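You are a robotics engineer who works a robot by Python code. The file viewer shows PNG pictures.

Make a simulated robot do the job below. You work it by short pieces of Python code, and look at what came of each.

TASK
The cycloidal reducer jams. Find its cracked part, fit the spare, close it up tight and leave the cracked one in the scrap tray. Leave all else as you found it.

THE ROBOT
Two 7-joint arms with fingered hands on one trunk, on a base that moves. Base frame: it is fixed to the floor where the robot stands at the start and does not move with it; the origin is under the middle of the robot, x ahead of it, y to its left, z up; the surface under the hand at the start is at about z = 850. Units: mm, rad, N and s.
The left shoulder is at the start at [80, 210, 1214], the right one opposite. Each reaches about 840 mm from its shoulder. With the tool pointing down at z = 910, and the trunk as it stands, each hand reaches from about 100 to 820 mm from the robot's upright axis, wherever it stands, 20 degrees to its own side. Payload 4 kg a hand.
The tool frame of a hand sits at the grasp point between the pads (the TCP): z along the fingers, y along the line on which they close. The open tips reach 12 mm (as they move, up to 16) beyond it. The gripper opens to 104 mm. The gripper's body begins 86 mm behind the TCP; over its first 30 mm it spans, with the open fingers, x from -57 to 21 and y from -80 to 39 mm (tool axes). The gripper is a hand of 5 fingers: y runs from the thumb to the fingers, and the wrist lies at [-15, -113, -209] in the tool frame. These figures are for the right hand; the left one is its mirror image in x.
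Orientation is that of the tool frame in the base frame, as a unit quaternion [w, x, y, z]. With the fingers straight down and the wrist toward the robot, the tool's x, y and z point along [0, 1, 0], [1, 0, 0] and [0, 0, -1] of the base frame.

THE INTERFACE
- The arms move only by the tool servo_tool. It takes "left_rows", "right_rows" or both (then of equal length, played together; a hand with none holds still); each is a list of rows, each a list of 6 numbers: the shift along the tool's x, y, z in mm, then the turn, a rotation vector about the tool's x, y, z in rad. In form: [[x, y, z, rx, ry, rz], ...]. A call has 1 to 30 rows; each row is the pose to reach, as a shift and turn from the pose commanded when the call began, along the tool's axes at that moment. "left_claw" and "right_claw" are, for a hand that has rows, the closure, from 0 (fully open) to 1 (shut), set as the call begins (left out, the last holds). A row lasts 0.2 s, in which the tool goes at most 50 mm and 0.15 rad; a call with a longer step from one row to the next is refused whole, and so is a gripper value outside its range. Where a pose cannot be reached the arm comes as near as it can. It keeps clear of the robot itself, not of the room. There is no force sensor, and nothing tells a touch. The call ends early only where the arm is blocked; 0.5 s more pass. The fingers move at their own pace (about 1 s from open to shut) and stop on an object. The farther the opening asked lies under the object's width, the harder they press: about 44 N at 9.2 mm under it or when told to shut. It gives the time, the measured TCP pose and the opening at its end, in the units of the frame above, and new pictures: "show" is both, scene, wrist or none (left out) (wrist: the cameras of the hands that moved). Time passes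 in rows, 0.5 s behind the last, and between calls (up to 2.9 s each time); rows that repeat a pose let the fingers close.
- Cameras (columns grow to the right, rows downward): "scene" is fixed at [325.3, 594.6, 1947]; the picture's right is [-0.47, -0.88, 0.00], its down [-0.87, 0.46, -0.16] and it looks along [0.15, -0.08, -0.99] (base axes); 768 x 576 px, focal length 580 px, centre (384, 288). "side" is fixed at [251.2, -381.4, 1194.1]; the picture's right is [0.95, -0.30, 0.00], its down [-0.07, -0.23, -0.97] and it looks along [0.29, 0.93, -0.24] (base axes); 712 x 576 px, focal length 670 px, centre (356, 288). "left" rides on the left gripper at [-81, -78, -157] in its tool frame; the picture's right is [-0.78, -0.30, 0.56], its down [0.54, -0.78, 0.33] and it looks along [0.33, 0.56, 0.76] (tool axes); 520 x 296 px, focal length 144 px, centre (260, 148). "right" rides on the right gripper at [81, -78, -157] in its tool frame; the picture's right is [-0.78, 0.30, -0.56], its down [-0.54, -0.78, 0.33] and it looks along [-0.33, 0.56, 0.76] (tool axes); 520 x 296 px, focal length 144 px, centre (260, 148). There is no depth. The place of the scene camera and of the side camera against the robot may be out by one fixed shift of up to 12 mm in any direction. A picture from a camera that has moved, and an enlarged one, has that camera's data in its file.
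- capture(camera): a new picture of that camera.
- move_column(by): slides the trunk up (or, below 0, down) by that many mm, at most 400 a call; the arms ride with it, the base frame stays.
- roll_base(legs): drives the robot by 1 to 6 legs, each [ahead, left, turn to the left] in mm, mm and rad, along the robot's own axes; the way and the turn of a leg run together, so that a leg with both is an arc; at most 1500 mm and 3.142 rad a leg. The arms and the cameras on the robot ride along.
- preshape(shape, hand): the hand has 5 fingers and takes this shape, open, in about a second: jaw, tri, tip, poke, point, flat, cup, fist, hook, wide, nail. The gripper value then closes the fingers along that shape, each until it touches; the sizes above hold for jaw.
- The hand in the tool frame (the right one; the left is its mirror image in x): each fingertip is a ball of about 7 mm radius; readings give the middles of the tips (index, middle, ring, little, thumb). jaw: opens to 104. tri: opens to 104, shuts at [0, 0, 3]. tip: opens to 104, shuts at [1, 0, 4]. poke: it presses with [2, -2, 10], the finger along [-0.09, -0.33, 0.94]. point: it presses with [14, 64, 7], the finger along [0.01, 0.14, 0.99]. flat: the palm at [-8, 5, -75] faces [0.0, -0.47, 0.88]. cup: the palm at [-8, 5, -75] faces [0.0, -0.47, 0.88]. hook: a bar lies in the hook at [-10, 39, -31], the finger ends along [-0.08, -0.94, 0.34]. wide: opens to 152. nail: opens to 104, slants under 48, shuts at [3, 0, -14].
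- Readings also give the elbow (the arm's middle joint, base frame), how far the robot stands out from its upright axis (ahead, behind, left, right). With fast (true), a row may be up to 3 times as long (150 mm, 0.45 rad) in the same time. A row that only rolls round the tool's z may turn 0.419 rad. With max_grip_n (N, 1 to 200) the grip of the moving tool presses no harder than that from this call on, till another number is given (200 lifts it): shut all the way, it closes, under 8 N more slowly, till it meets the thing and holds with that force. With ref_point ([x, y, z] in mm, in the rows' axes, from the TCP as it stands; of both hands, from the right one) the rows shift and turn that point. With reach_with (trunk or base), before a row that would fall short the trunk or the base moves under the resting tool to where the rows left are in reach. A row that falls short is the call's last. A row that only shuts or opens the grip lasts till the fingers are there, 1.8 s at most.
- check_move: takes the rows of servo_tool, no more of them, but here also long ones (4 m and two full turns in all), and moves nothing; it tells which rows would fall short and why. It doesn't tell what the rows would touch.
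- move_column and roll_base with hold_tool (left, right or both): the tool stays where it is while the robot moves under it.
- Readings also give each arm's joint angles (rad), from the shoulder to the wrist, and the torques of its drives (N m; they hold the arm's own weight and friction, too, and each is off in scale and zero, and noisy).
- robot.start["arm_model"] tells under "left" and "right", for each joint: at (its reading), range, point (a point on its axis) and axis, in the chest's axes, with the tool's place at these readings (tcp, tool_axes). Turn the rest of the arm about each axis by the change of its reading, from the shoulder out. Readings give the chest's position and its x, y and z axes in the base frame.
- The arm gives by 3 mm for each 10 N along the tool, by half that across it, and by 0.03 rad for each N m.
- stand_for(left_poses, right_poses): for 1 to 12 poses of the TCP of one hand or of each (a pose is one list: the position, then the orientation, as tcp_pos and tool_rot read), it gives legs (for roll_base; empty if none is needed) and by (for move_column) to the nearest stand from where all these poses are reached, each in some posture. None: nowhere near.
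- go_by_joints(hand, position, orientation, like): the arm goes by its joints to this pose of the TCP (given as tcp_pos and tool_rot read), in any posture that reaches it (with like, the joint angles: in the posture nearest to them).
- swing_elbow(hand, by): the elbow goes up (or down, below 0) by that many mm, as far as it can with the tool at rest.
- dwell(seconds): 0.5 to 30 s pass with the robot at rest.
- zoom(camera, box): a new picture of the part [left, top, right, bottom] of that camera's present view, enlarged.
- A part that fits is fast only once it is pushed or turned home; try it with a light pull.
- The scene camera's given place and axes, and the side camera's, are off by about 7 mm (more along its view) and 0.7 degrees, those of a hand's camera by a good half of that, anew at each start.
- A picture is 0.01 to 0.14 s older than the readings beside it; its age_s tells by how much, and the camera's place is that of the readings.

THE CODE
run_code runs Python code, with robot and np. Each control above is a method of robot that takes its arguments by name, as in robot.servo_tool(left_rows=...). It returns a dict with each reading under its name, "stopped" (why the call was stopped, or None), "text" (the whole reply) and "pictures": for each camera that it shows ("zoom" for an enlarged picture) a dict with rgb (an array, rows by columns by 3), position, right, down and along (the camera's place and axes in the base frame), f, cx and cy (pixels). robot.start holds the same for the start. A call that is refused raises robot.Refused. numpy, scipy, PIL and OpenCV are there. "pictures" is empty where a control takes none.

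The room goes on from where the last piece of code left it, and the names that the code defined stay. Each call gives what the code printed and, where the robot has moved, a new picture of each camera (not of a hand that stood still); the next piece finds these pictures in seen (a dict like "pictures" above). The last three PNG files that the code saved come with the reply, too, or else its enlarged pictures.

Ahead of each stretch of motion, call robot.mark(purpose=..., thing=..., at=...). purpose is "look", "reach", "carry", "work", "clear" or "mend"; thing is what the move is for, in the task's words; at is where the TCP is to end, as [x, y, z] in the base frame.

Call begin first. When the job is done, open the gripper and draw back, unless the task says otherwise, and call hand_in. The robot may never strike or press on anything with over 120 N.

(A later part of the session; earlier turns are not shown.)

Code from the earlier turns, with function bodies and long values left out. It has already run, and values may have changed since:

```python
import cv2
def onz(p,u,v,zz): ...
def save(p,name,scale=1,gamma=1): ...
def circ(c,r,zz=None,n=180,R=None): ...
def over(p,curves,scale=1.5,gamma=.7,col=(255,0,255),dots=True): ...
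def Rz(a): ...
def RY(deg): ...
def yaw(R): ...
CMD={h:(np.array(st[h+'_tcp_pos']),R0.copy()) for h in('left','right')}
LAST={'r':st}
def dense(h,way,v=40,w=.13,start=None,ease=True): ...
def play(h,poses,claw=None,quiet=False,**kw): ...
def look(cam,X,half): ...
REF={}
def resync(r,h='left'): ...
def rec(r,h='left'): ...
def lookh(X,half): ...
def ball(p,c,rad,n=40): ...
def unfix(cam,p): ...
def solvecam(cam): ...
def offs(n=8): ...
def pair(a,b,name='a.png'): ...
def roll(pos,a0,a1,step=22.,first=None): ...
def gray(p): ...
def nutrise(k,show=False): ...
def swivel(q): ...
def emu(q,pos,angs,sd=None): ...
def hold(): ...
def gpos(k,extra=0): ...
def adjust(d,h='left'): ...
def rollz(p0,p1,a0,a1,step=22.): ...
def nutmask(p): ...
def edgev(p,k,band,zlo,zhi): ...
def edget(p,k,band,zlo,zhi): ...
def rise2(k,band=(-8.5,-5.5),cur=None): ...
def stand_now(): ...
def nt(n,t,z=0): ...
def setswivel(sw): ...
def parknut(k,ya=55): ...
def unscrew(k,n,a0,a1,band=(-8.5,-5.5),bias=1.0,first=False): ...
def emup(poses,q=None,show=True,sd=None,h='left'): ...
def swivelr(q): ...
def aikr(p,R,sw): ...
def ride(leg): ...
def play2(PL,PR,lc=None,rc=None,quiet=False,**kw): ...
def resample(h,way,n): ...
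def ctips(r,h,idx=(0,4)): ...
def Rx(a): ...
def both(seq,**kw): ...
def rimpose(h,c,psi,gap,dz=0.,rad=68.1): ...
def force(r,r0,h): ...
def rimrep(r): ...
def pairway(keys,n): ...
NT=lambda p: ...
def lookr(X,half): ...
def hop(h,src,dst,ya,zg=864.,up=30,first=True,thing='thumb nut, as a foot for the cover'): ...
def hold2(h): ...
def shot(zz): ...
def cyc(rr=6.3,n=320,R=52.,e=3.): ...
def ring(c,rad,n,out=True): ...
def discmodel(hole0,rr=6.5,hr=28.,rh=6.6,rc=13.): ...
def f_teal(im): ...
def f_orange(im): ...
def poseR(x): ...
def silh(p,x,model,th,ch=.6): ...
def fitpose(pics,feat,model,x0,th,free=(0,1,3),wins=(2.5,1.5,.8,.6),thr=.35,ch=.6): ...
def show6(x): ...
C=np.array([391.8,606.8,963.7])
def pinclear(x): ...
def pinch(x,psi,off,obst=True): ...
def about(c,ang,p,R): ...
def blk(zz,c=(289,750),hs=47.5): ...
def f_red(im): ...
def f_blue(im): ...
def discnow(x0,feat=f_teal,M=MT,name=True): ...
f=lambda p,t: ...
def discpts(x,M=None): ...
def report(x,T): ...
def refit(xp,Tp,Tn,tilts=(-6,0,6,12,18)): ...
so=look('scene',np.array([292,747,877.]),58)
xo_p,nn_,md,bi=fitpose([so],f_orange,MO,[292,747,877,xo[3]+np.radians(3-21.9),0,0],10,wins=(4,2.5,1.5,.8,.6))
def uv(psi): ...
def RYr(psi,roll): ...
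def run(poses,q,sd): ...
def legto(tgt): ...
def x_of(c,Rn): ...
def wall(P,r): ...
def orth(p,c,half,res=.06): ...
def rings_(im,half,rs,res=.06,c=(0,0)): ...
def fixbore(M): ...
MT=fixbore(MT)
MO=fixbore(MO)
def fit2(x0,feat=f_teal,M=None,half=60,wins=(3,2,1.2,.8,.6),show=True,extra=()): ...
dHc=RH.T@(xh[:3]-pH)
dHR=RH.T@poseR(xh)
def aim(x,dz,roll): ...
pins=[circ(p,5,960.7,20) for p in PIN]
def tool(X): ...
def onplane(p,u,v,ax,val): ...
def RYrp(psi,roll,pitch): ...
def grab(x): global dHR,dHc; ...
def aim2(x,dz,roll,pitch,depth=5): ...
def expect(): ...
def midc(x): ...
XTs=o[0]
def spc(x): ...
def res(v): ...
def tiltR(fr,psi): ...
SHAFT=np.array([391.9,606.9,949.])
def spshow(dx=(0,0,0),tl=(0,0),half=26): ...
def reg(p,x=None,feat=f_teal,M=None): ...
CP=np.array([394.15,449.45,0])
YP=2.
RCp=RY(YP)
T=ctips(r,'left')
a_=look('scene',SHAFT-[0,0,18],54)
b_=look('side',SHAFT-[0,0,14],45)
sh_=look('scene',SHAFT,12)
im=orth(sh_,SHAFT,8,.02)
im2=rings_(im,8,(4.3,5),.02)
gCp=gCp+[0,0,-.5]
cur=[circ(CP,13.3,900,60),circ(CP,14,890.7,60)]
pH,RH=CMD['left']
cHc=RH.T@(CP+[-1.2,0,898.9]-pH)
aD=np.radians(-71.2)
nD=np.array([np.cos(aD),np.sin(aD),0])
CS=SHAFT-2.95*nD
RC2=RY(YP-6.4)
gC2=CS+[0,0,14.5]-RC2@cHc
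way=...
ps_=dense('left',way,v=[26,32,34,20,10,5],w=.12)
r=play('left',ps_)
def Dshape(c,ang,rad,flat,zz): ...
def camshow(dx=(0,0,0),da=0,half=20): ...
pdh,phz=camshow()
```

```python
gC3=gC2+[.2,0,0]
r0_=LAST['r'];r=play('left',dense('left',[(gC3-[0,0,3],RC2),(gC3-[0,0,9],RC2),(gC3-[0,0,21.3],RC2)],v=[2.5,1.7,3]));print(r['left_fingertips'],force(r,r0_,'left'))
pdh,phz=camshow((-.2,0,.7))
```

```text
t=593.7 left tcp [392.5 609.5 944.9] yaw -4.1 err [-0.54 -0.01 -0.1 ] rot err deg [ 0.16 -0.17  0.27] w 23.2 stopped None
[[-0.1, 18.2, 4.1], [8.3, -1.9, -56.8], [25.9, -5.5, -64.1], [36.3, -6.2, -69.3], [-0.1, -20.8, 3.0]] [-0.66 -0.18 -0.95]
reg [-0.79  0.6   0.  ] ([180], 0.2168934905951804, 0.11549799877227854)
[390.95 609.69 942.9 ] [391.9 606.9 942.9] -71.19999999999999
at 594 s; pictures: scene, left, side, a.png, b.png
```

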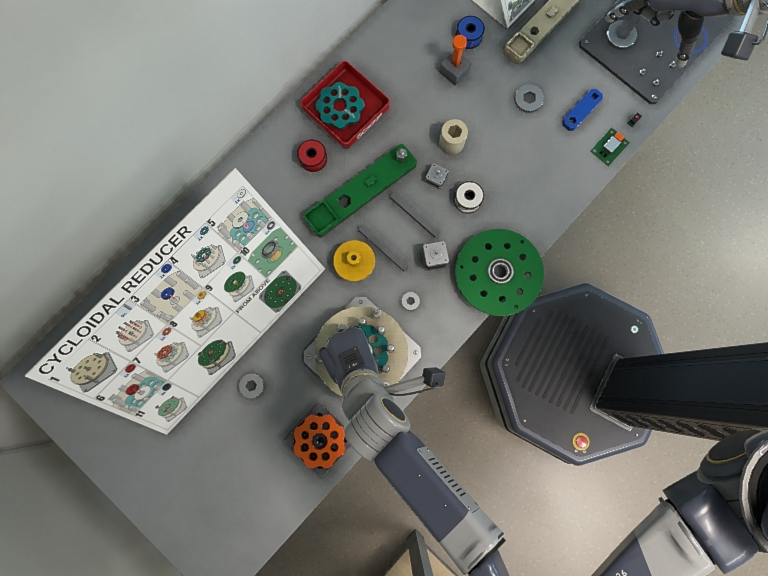

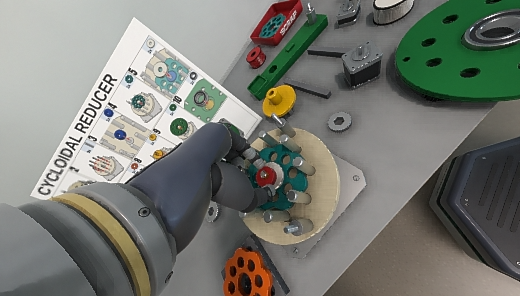

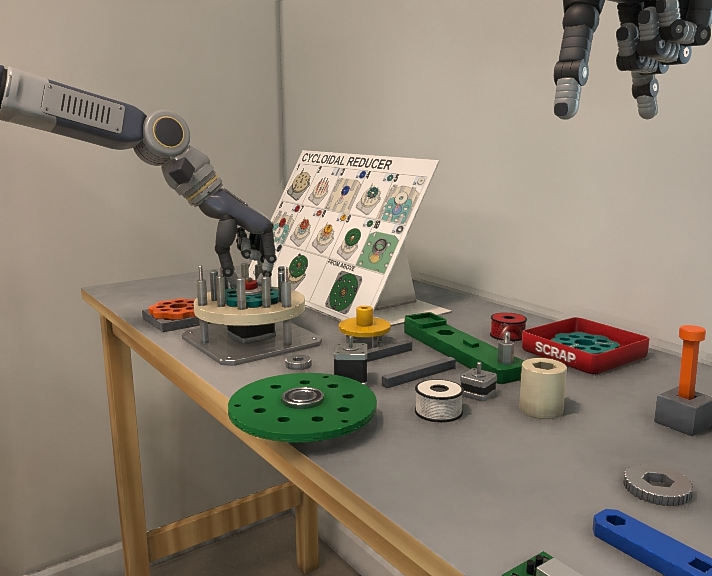

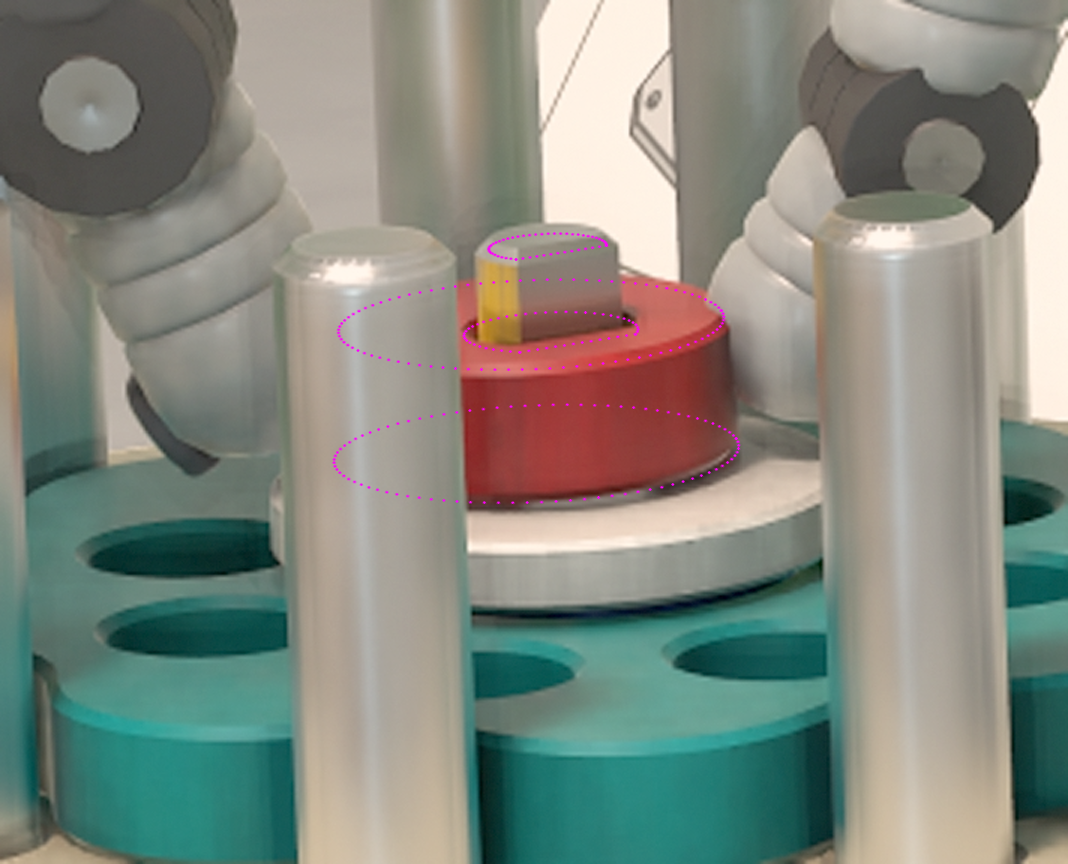

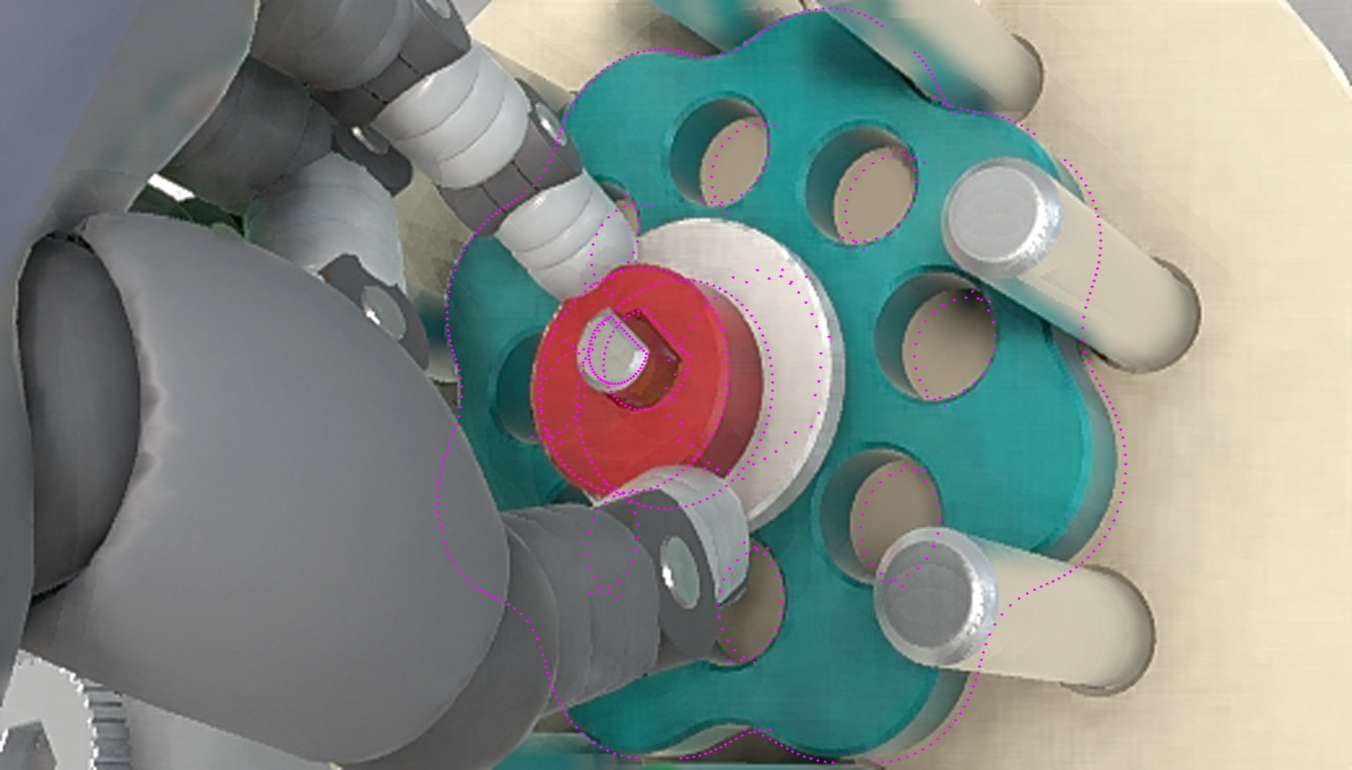

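```python
pH,RH=CMD['left']
robot.mark(purpose='clear',thing='red cam',at=list(map(float,pH+[0,0,54])))
r=play('left',[(pH-[0,0,.3],RH)],claw=.65);print(r['left_fingertips'])
cl=[(round(pinclear(np.r_[CS[:2],942.4,np.radians(ya),0,0]),2),ya) for ya in np.arange(16,22,.25)];print(max(cl))
XO=np.r_[CS[:2],942.4,np.radians(max(cl)[1]),0,0]
print('orange holes rel. to lobes',np.degrees(np.arctan2(*MO[0][-28:].mean(0)[::-1]))%45,'teal',np.degrees(np.arctan2(*MT[0][-28:].mean(0)[::-1]))%45)
for psi0,offs_ in ((-41.1,(-10,-8,-6,-4)),(-61.1,(7,9,11,13)),(38.9,(-10,-8)),(-21.1,(7,9,11))):
    for psi in (psi0-2,psi0,psi0+2,psi0+4):
        for off in offs_:
            o=pinch(XO,psi,off)
            if min(o[2],o[5])>-.5 and max(abs(o[1]),abs(o[4]))<22: print(round(psi,1),off,o.round(1))
xo_p=fitpose([so],f_orange,MO,xo_p,10)[0];print(show6(xo_p))
```

```text
t=595.7 left tcp [392.1 609.6 944.9] yaw -4.1 err [-0.94  0.09  0.2 ] rot err deg [ 0.16 -0.17  0.27] w 35.8 stopped None
[[-0.1, 24.8, 3.9], [9.2, -3.6, -47.8], [25.4, -7.0, -56.6], [37.3, -7.6, -64.0], [0.0, -27.2, 2.0]]
(np.float64(0.48), np.float64(19.25))
orange holes rel. to lobes 44.99999999999998 teal 22.500000000000007
-43.1 -10 [ 48.1  11.7   0.4 -56.   -4.4   3.3]
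-43.1 -8 [ 47.6  16.3   2.4 -56.1   1.1   1.3]
-41.1 -10 [ 47.3  14.3   2.  -56.1  -7.9   2.1]
-41.1 -8 [ 46.8  17.4   3.  -56.3  -2.4   3. ]
-41.1 -6 [ 46.2  13.6   1.  -56.3   3.1   1. ]
-39.1 -10 [ 46.5  15.1   3.2 -56.1 -11.5   0.5]
-39.1 -8 [ 46.   13.    1.2 -56.5  -5.9   2.5]
-57.1 9 [ 45.5  -2.   -0.2 -56.9   0.7   0.4]
36.9 -10 [ 54.3  -6.5   0.4 -50.    7.8   3.3]
36.9 -8 [ 54.5  -1.    2.4 -49.6  13.3   1.3]
38.9 -10 [ 54.2  -3.    2.  -50.5   5.1   2. ]
38.9 -8 [ 54.2   2.3   3.  -50.2  11.2   3.1]
40.9 -10 [ 53.9  -1.4   3.2 -51.    2.1   0.4]
40.9 -8 [ 53.8   5.5   1.2 -50.8   7.1   2.4]
-23.1 7 [ 52.1  17.6   0.3 -56.7   8.2   3.5]
-21.1 7 [ 51.7  20.8   2.1 -56.7   4.7   2. ]
xyz [291.22 747.53 877.  ] yaw -50.51 tilt [0. 0.]
at 596 s; pictures: scene, left, side
```

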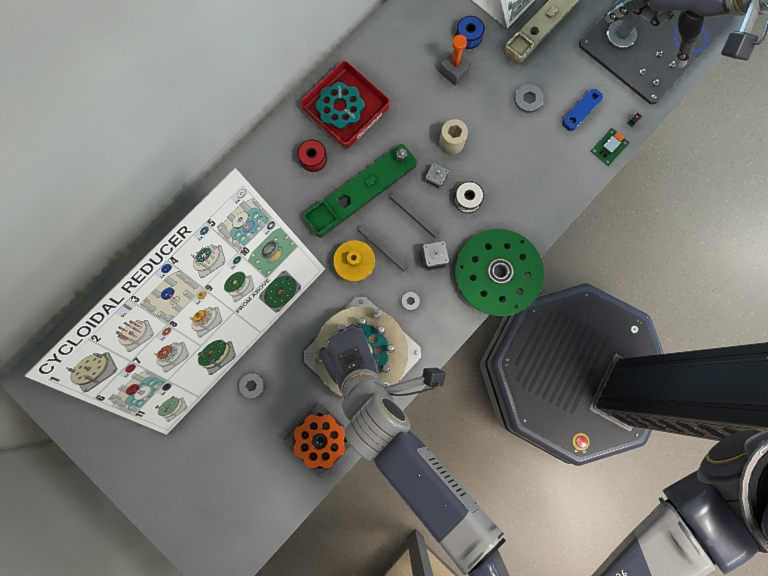

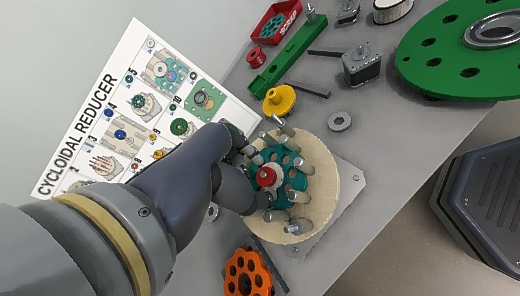

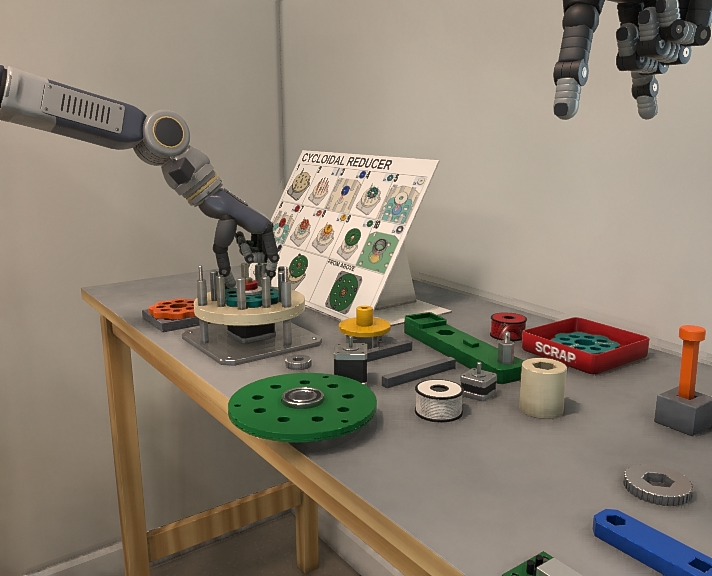

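```python
PO_=39.5;uO,vO=uv(PO_);gOs=np.r_[C[:2],940.2]-9.2*vO+2.6*uO;ROs=RY(PO_)
dy=(xo_p[3]-XO[3]+np.radians(45))%np.radians(45)-np.radians(45);Q=Rz(dy);gOp=xo_p[:3]+Q@(gOs-XO[:3]);ROp=Q@ROs;print(gOp,yaw(ROp))
cur=[circ(gOp+ROp@np.array([0,y,0]),6,867,30) for y in (58,50,-52,-59)]
so2=look('scene',xo_p[:3],70);save(over(so2,cur,1.3),'a.png');save(over(so,cur,1.3),'b.png')
```

```text
[295.63 736.31 874.8 ] 14.738776982282536
at 598 s; pictures: a.png, b.png
```

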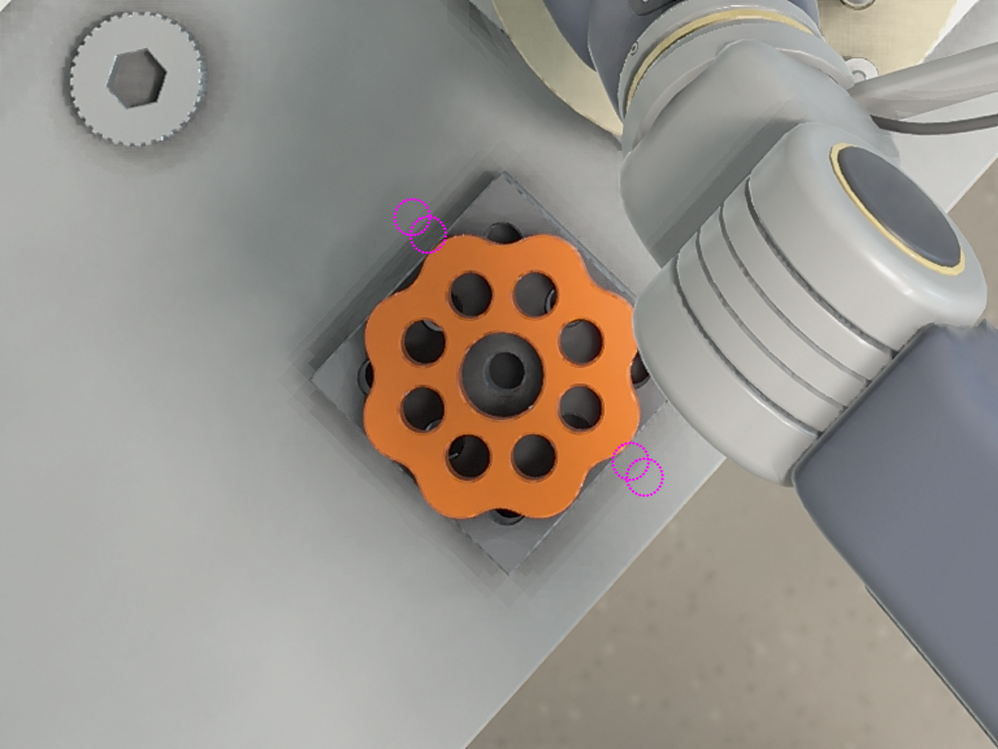

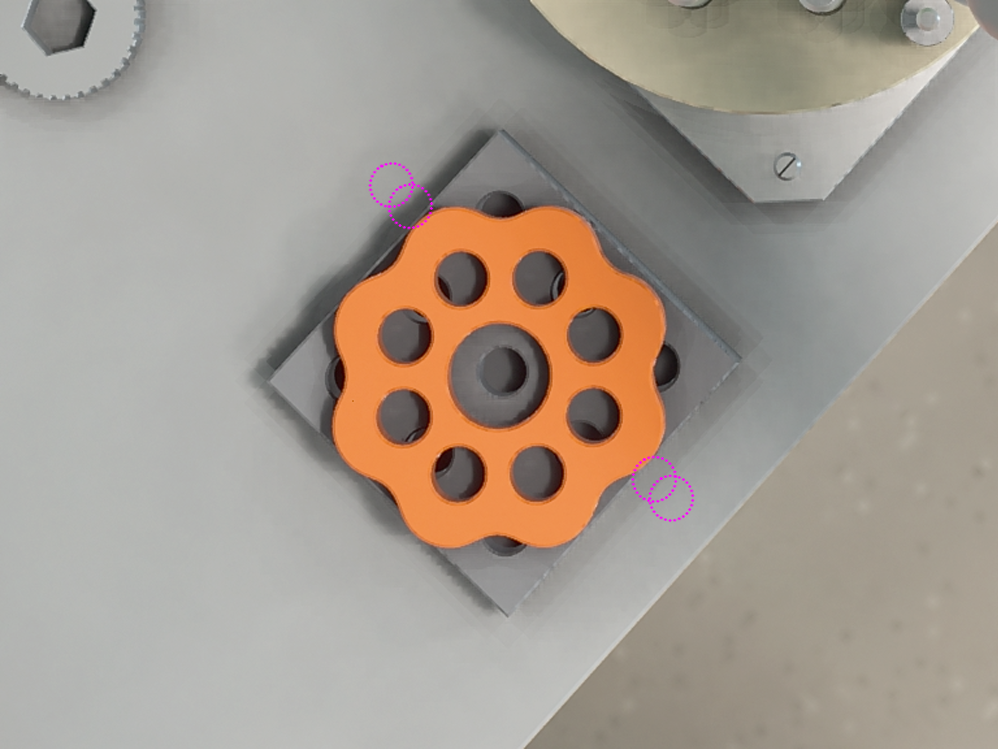

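```python
gOp=gOp+[0,0,.9];pH,RH=CMD['left']
play('left',dense('left',[(pH+[0,0,10],RH),(pH+[0,0,42],RH)],v=[8,18]),quiet=True)
robot.mark(purpose='reach',thing='orange disc',at=list(map(float,gOp)))
way=[((385,620,1000),RY(-2)),((335,690,998),RY(7)),((301,730,960),RY(13)),(gOp+[0,0,40],ROp),(gOp+[0,0,14],ROp),(gOp,ROp)]
ps_=dense('left',way,v=[20,38,36,30,16,7]);q2=emup(ps_)
r=play('left',ps_,claw=0);T=ctips(r,'left');print(T,r['left_fingertips'])
pdh=look('side',gOp+[0,0,10],66);phz=lookh(gOp,66)
pair(over(pdh,[ball(pdh,t,7) for t in T],1.1),over(phz,[ball(phz,t,7) for t in T]+[silh(phz,xo_p,MO,10)[0]],2),'a.png')
a_=look('scene',CS-[0,0,7],54);b_=look('side',CS-[0,0,10],45);REF['s_cam_on']=a_;pair(over(a_,[circ(CS,14,942.4,90)],1.2),over(b_,[circ(CS,13.3,942.4,90)],1.2),'b.png')
save(rings_(orth(look('scene',CS,18),np.r_[CS[:2],942.4],17),17,(14,)),'c.png')
```

```text
left rows 12 ok True min margin 0.60 (j1 row 5) min|q6| 0.64 end [ 1.22  1.17 -1.78  1.    1.77 -0.64 -0.73] sw 88 elbow [ -45.  556. 1192.]
t=604.2 left tcp [295.6 736.3 875.7] yaw 15.1 err [-0.03 -0.01  0.  ] rot err deg [0.   0.   0.38] w 95.6 stopped None
[[350.27 751.09 872.2 ]
 [238.7  721.23 874.2 ]] [[0.4, 56.6, 3.5], [9.2, -3.6, -47.8], [25.0, -7.9, -55.1], [37.0, -7.4, -62.7], [-0.1, -58.9, 1.5]]
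at 607 s; pictures: scene, left, side, a.png, b.png, c.png
```

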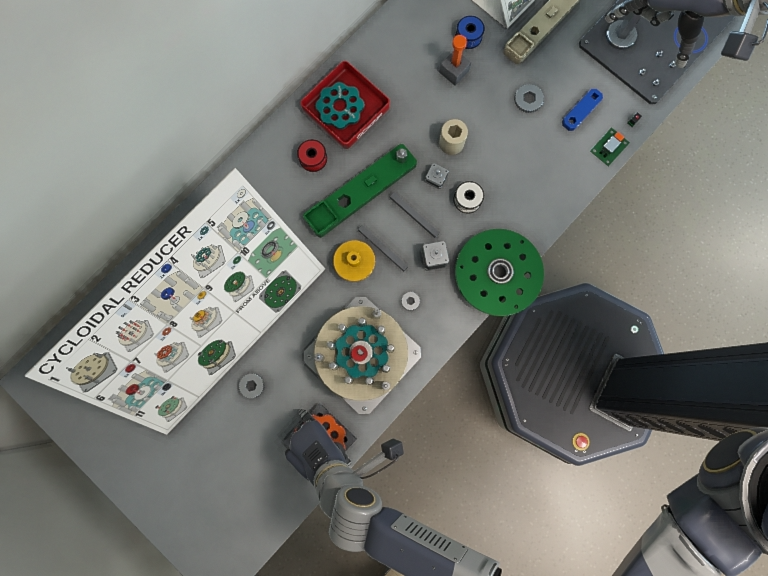

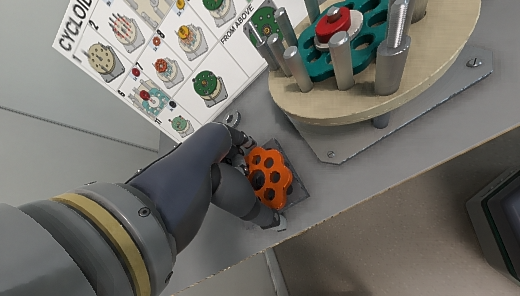

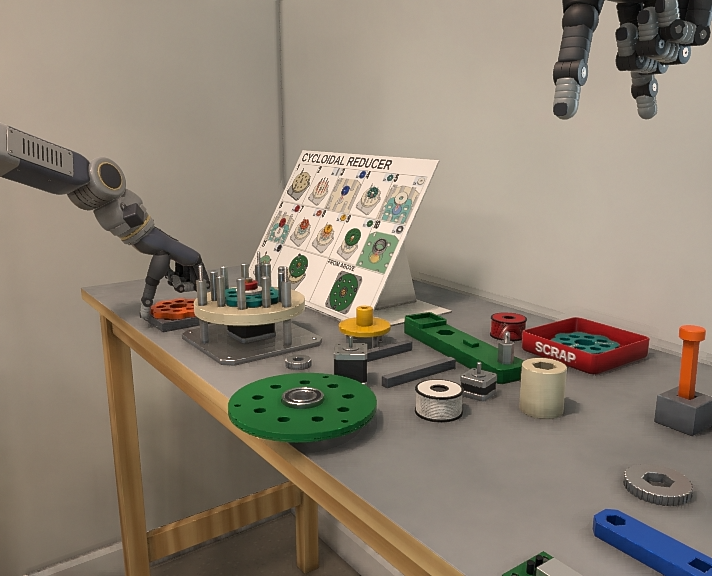

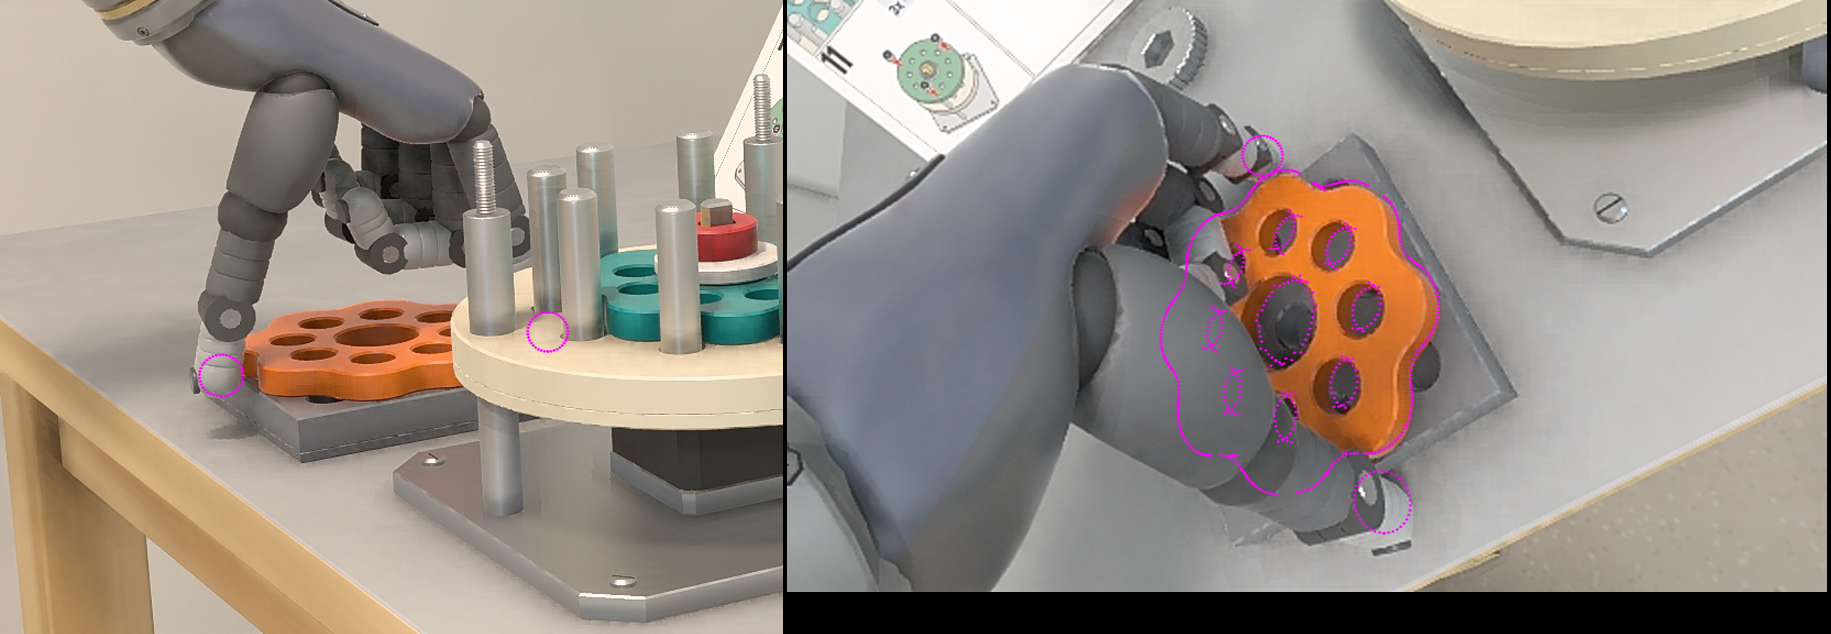

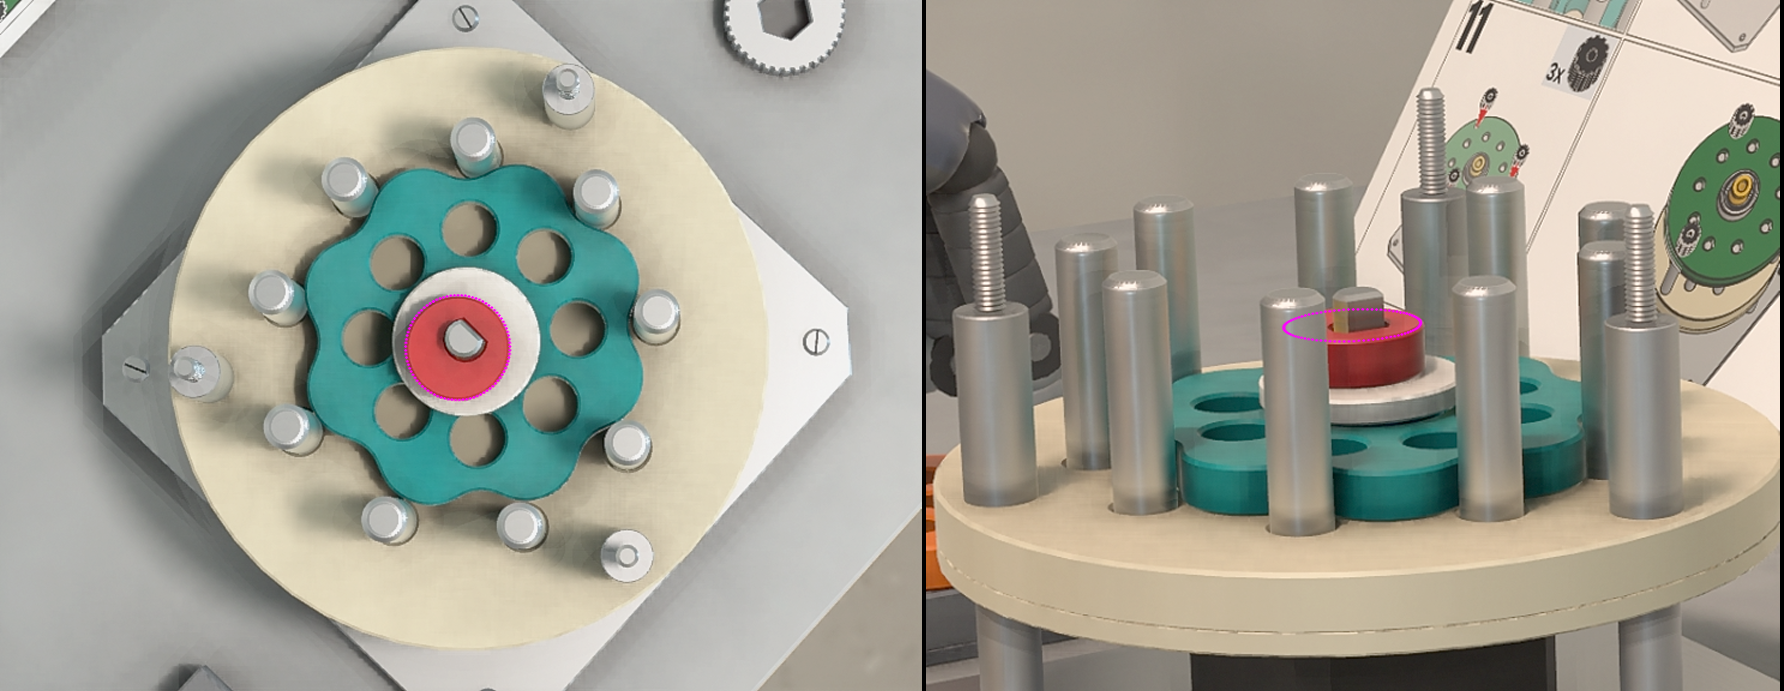

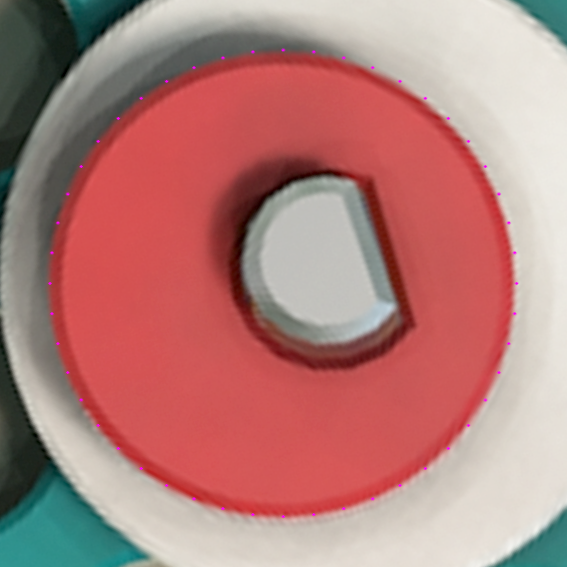

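```python
robot.mark(purpose='carry',thing='orange disc',at=list(map(float,gOs)))
r=play('left',hold2('left'),claw=1,max_grip_n=10);print(r['left_fingertips'])
assert r['left_width']>75
grab(xo_p);PI_=PO_
r=play('left',dense('left',[(gOp+[0,0,8],ROp),(gOp+[0,0,70],ROp),(gOp+[5,-7,118],RY(18))],v=[5,20,24]));print(r['left_fingertips'])
x0=expect();print('exp',show6(x0));xh=fit2(x0,f_orange,MO,wins=(4,3,2,1.2,.8,.6));grab(xh);print(dHc,yaw(CMD['left'][1])-np.degrees(xh[3]))
T=ctips(r,'left');L=(T-xh[:3])@poseR(xh);print('tips in disc: r',np.linalg.norm(L[:,:2],axis=1),'ang',np.degrees(np.arctan2(L[:,1],L[:,0])),'z',L[:,2])
```

```text
t=608.2 left tcp [295.2 736.  877.5] yaw 15.1 err [-0.43 -0.31  1.8 ] rot err deg [ 0.02 -0.16  0.38] w 90.5 stopped None
[[0.6, 46.7, 5.4], [9.2, -3.8, -52.5], [25.3, -6.9, -61.1], [36.6, -7.1, -66.2], [-0.2, -47.8, 2.9]]
t=610.4 left tcp [298.8 728.7 991.7] yaw 18.1 err [-1.83 -0.61 -2.  ] rot err deg [-0.02 -0.41  0.14] w 90.1 stopped None
[[-0.1, 45.6, 5.8], [8.6, -2.4, -59.4], [25.3, -3.3, -65.4], [36.3, -4.9, -70.5], [-0.2, -48.8, 2.8]]
exp xyz [295.59 740.26 995.  ] yaw -47.25 tilt [0. 0.]
fit xyz [294.1  738.97 995.75] yaw -45.85 tilt [3.54 2.09] ([142, 126], 0.172889066316728, 0.020132884564297168)
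[11.21 -3.23 -2.05] 63.85102167074051
tips in disc: r [50.35 46.98] ang [  50.29 -101.68] z [-6.27 -4.75]
at 611 s; pictures: scene, left, side, a.png
```

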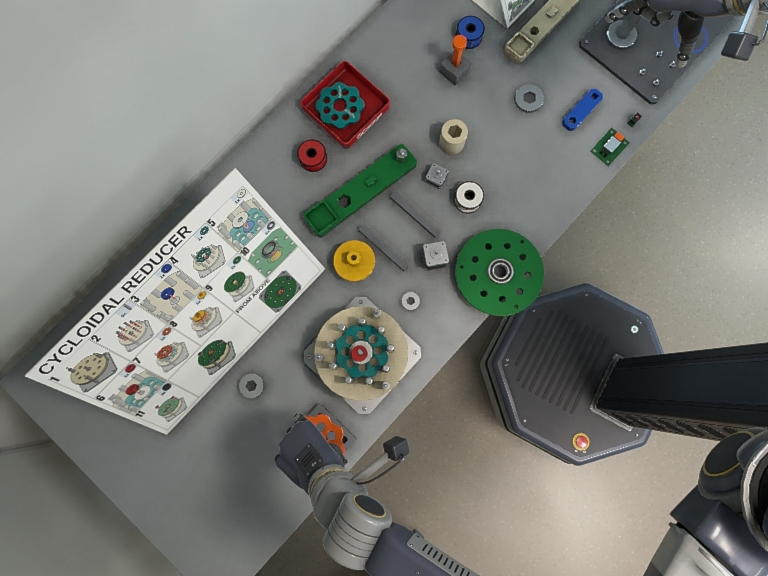

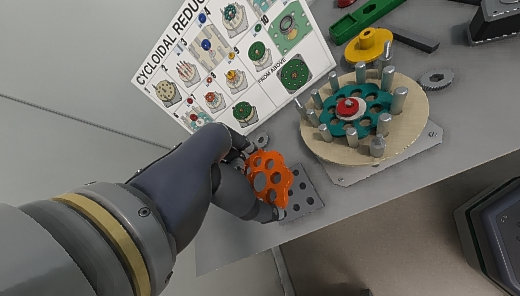

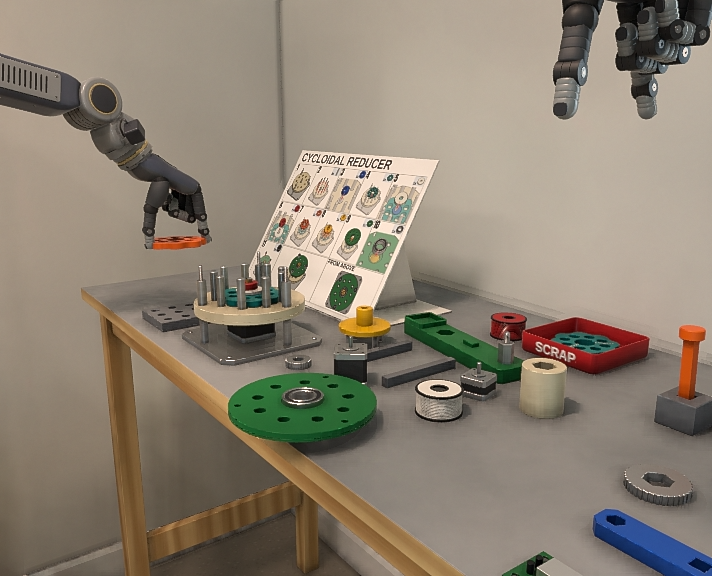

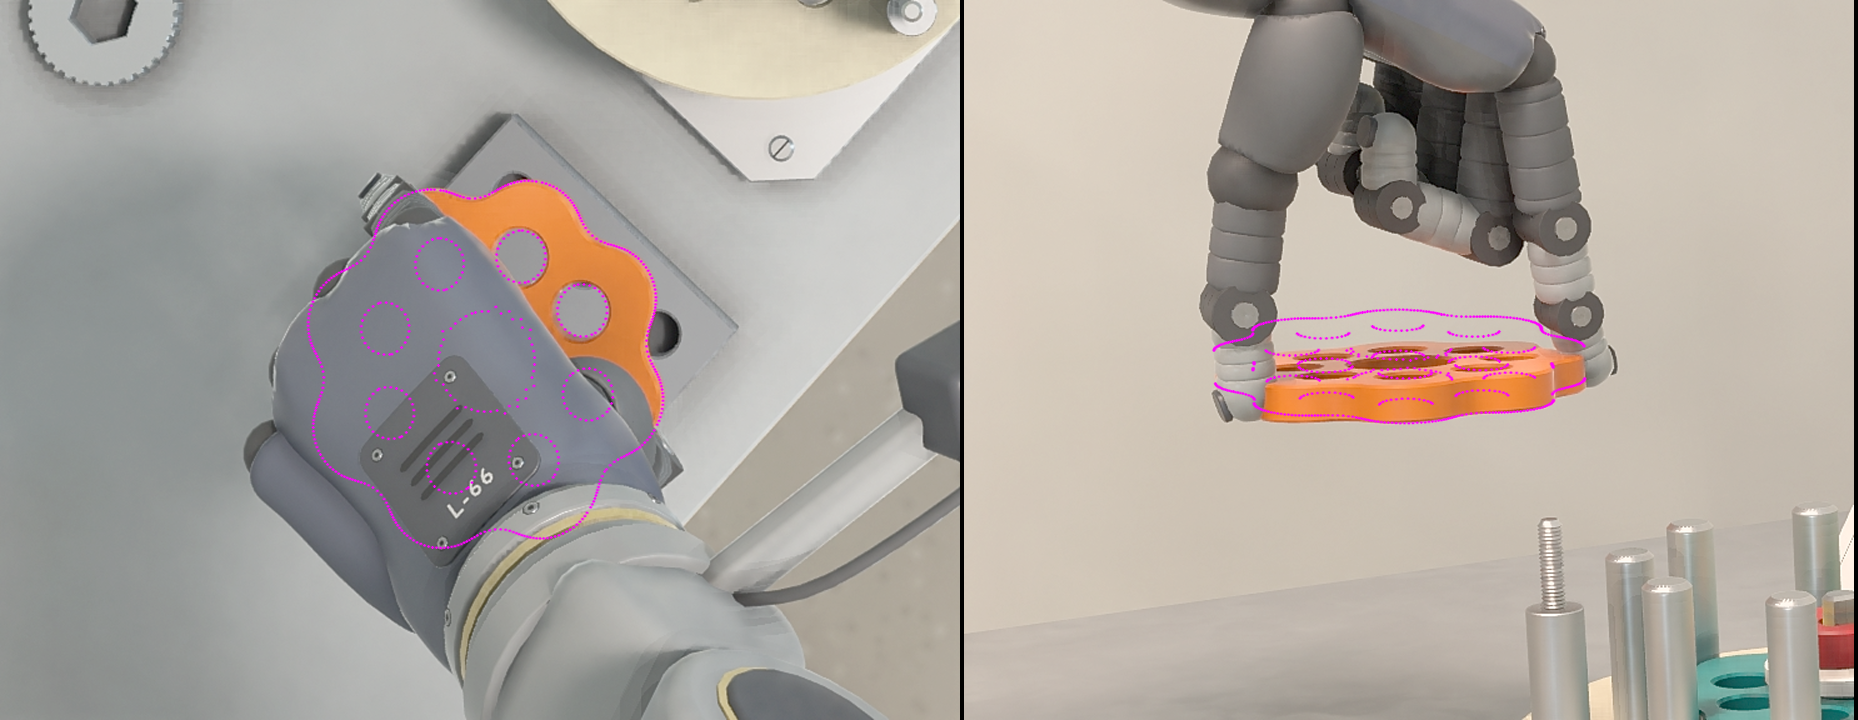

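```python
def fitbest(x0,feat,M,u,tl=(-2,-5,-8),dzs=(0,-2.5),half=60,extra=()):
    a_=look('scene',x0[:3],half);b_=look('side',x0[:3]-[0,0,4],half);best=None
    for t_ in tl:
        for dz in dzs:
            x=x0.copy();x[4:]+=np.radians(t_)*u[:2];x[2]+=dz
            o=fitpose([a_,b_],feat,M,x,10,free=(0,1,2,3,4,5),wins=(3,2,1.2,.8,.6))
            if best is None or sum(o[1])>sum(best[1]): best=o
    x=best[0];print('fit',show6(x),best[1:],'about u %.1f v %.1f'%(np.degrees(x[4:]@u[:2]),np.degrees(x[4:]@[-u[1],u[0]])))
    pair(over(a_,[silh(a_,x,M,10)[0]]+list(extra),1.25,gamma=.6),over(b_,[silh(b_,x,M,10)[0]]+list(extra),1.25,gamma=.6),'a.png');return x
xh=fitbest(x0+[-1,-1,0,.02,0,0],f_orange,MO,uv(18)[0]);grab(xh);print(dHc,yaw(CMD['left'][1])-np.degrees(xh[3]))
L=(T-xh[:3])@poseR(xh);print('tips in disc: r',np.linalg.norm(L[:,:2],axis=1),'ang',np.degrees(np.arctan2(L[:,1],L[:,0])),'z',L[:,2])
```

```text
fit xyz [293.74 740.1  990.57] yaw -45.36 tilt [-2.66 -0.  ] ([118, 240], 0.08926880699300593, 0.006949618472776135) about u -2.5 v 0.8
[12.39 -3.22  3.13] 63.35531391327764
tips in disc: r [50.4  47.28] ang [  49.14 -101.21] z [-2.51 -0.87]
at 613 s; pictures: a.png
```

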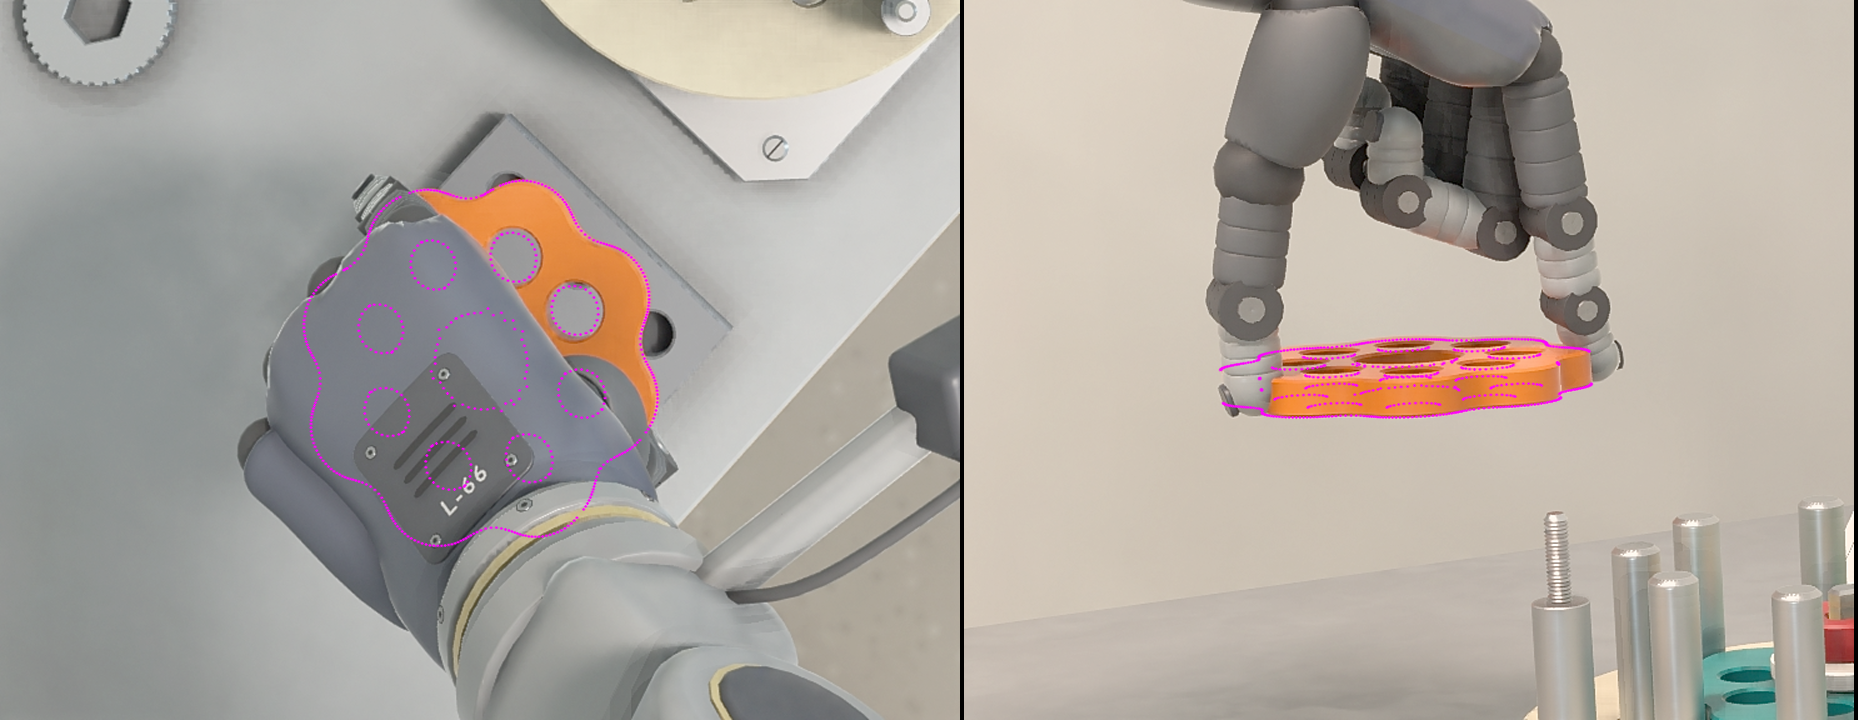

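```python
XO[:2]=[390.85,609.72]
def aim3(x,dz,roll,pitch,psi0,depth=5):
    psi=psi0
    for _ in range(3):
        R=RYrp(psi,roll,pitch);psi+=(np.degrees(x[3]-x_of(x[:3],R@dHR)[3])+22.5)%45-22.5
    R=RYrp(psi,roll,pitch);return x[:3]+[0,0,dz-depth]-R@(dHc-depth*dHR[:,2]),R
gA,RA=aim3(XO,34,3,-.8,38);print(gA,yaw(RA))
way=[((325,690,1004),RY(25)),((380,622,1004),RYrp(35,2,-.5)),(gA+[-1,2,18],RA),(gA+[0,0,7],RA),(gA,RA)]
ps_=dense('left',way,v=[28,30,20,10,5],w=.11);q=emup(ps_)
r=play('left',ps_);print(r['left_fingertips'])
x0=expect();print('exp',show6(x0));xh=fitbest(x0,f_orange,MO,uO,tl=(1,-1,-3),dzs=(1.5,-.5),half=66,extra=pins);T=ctips(r,'left');print(midc(xh));report(xh-[0,0,20,0,0,0],T-[0,0,20])
```

```text
[401.05 601.69 978.93] 37.58052885631214
left rows 10 ok True min margin 0.55 (j2 row 3) min|q6| 0.59 end [ 0.94  1.52 -1.96  1.62  0.82 -0.84  1.15] sw 103 elbow [  33.  591. 1299.]
t=617.2 left tcp [402.  601.5 979.8] yaw 37.9 err [ 0.95 -0.19  0.87] rot err deg [-0.1  -0.01  0.29] w 90.1 stopped None
[[-0.9, 46.4, 5.7], [8.6, -2.4, -59.4], [25.3, -3.3, -65.4], [36.3, -4.9, -70.5], [-0.2, -48.8, 2.8]]
exp xyz [390.88 609.69 976.4 ] yaw -25.75 tilt [0.36 0.3 ]
fit xyz [392.46 608.96 976.73] yaw -26.09 tilt [-1.08  0.38] ([92, 198], 0.15801338365073408, -0.0030070224904488697) about u -0.6 v 1.0
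[392.43 608.86 971.73]
lowest 945.8
8 -1.2 956 | 48 -0.8 956 | 88 0.4 956 | 128 2.2 956 | 168 1.7 947 | 208 0.8 947 | 248 -0.1 948 | 288 -0.8 948 | 328 -1.2 947 | 
tips in disc: r [50.24 47.65] ang [  50.36 -102.95] z [-2.2  -2.19]
at 617 s; pictures: scene, left, side, a.png
```

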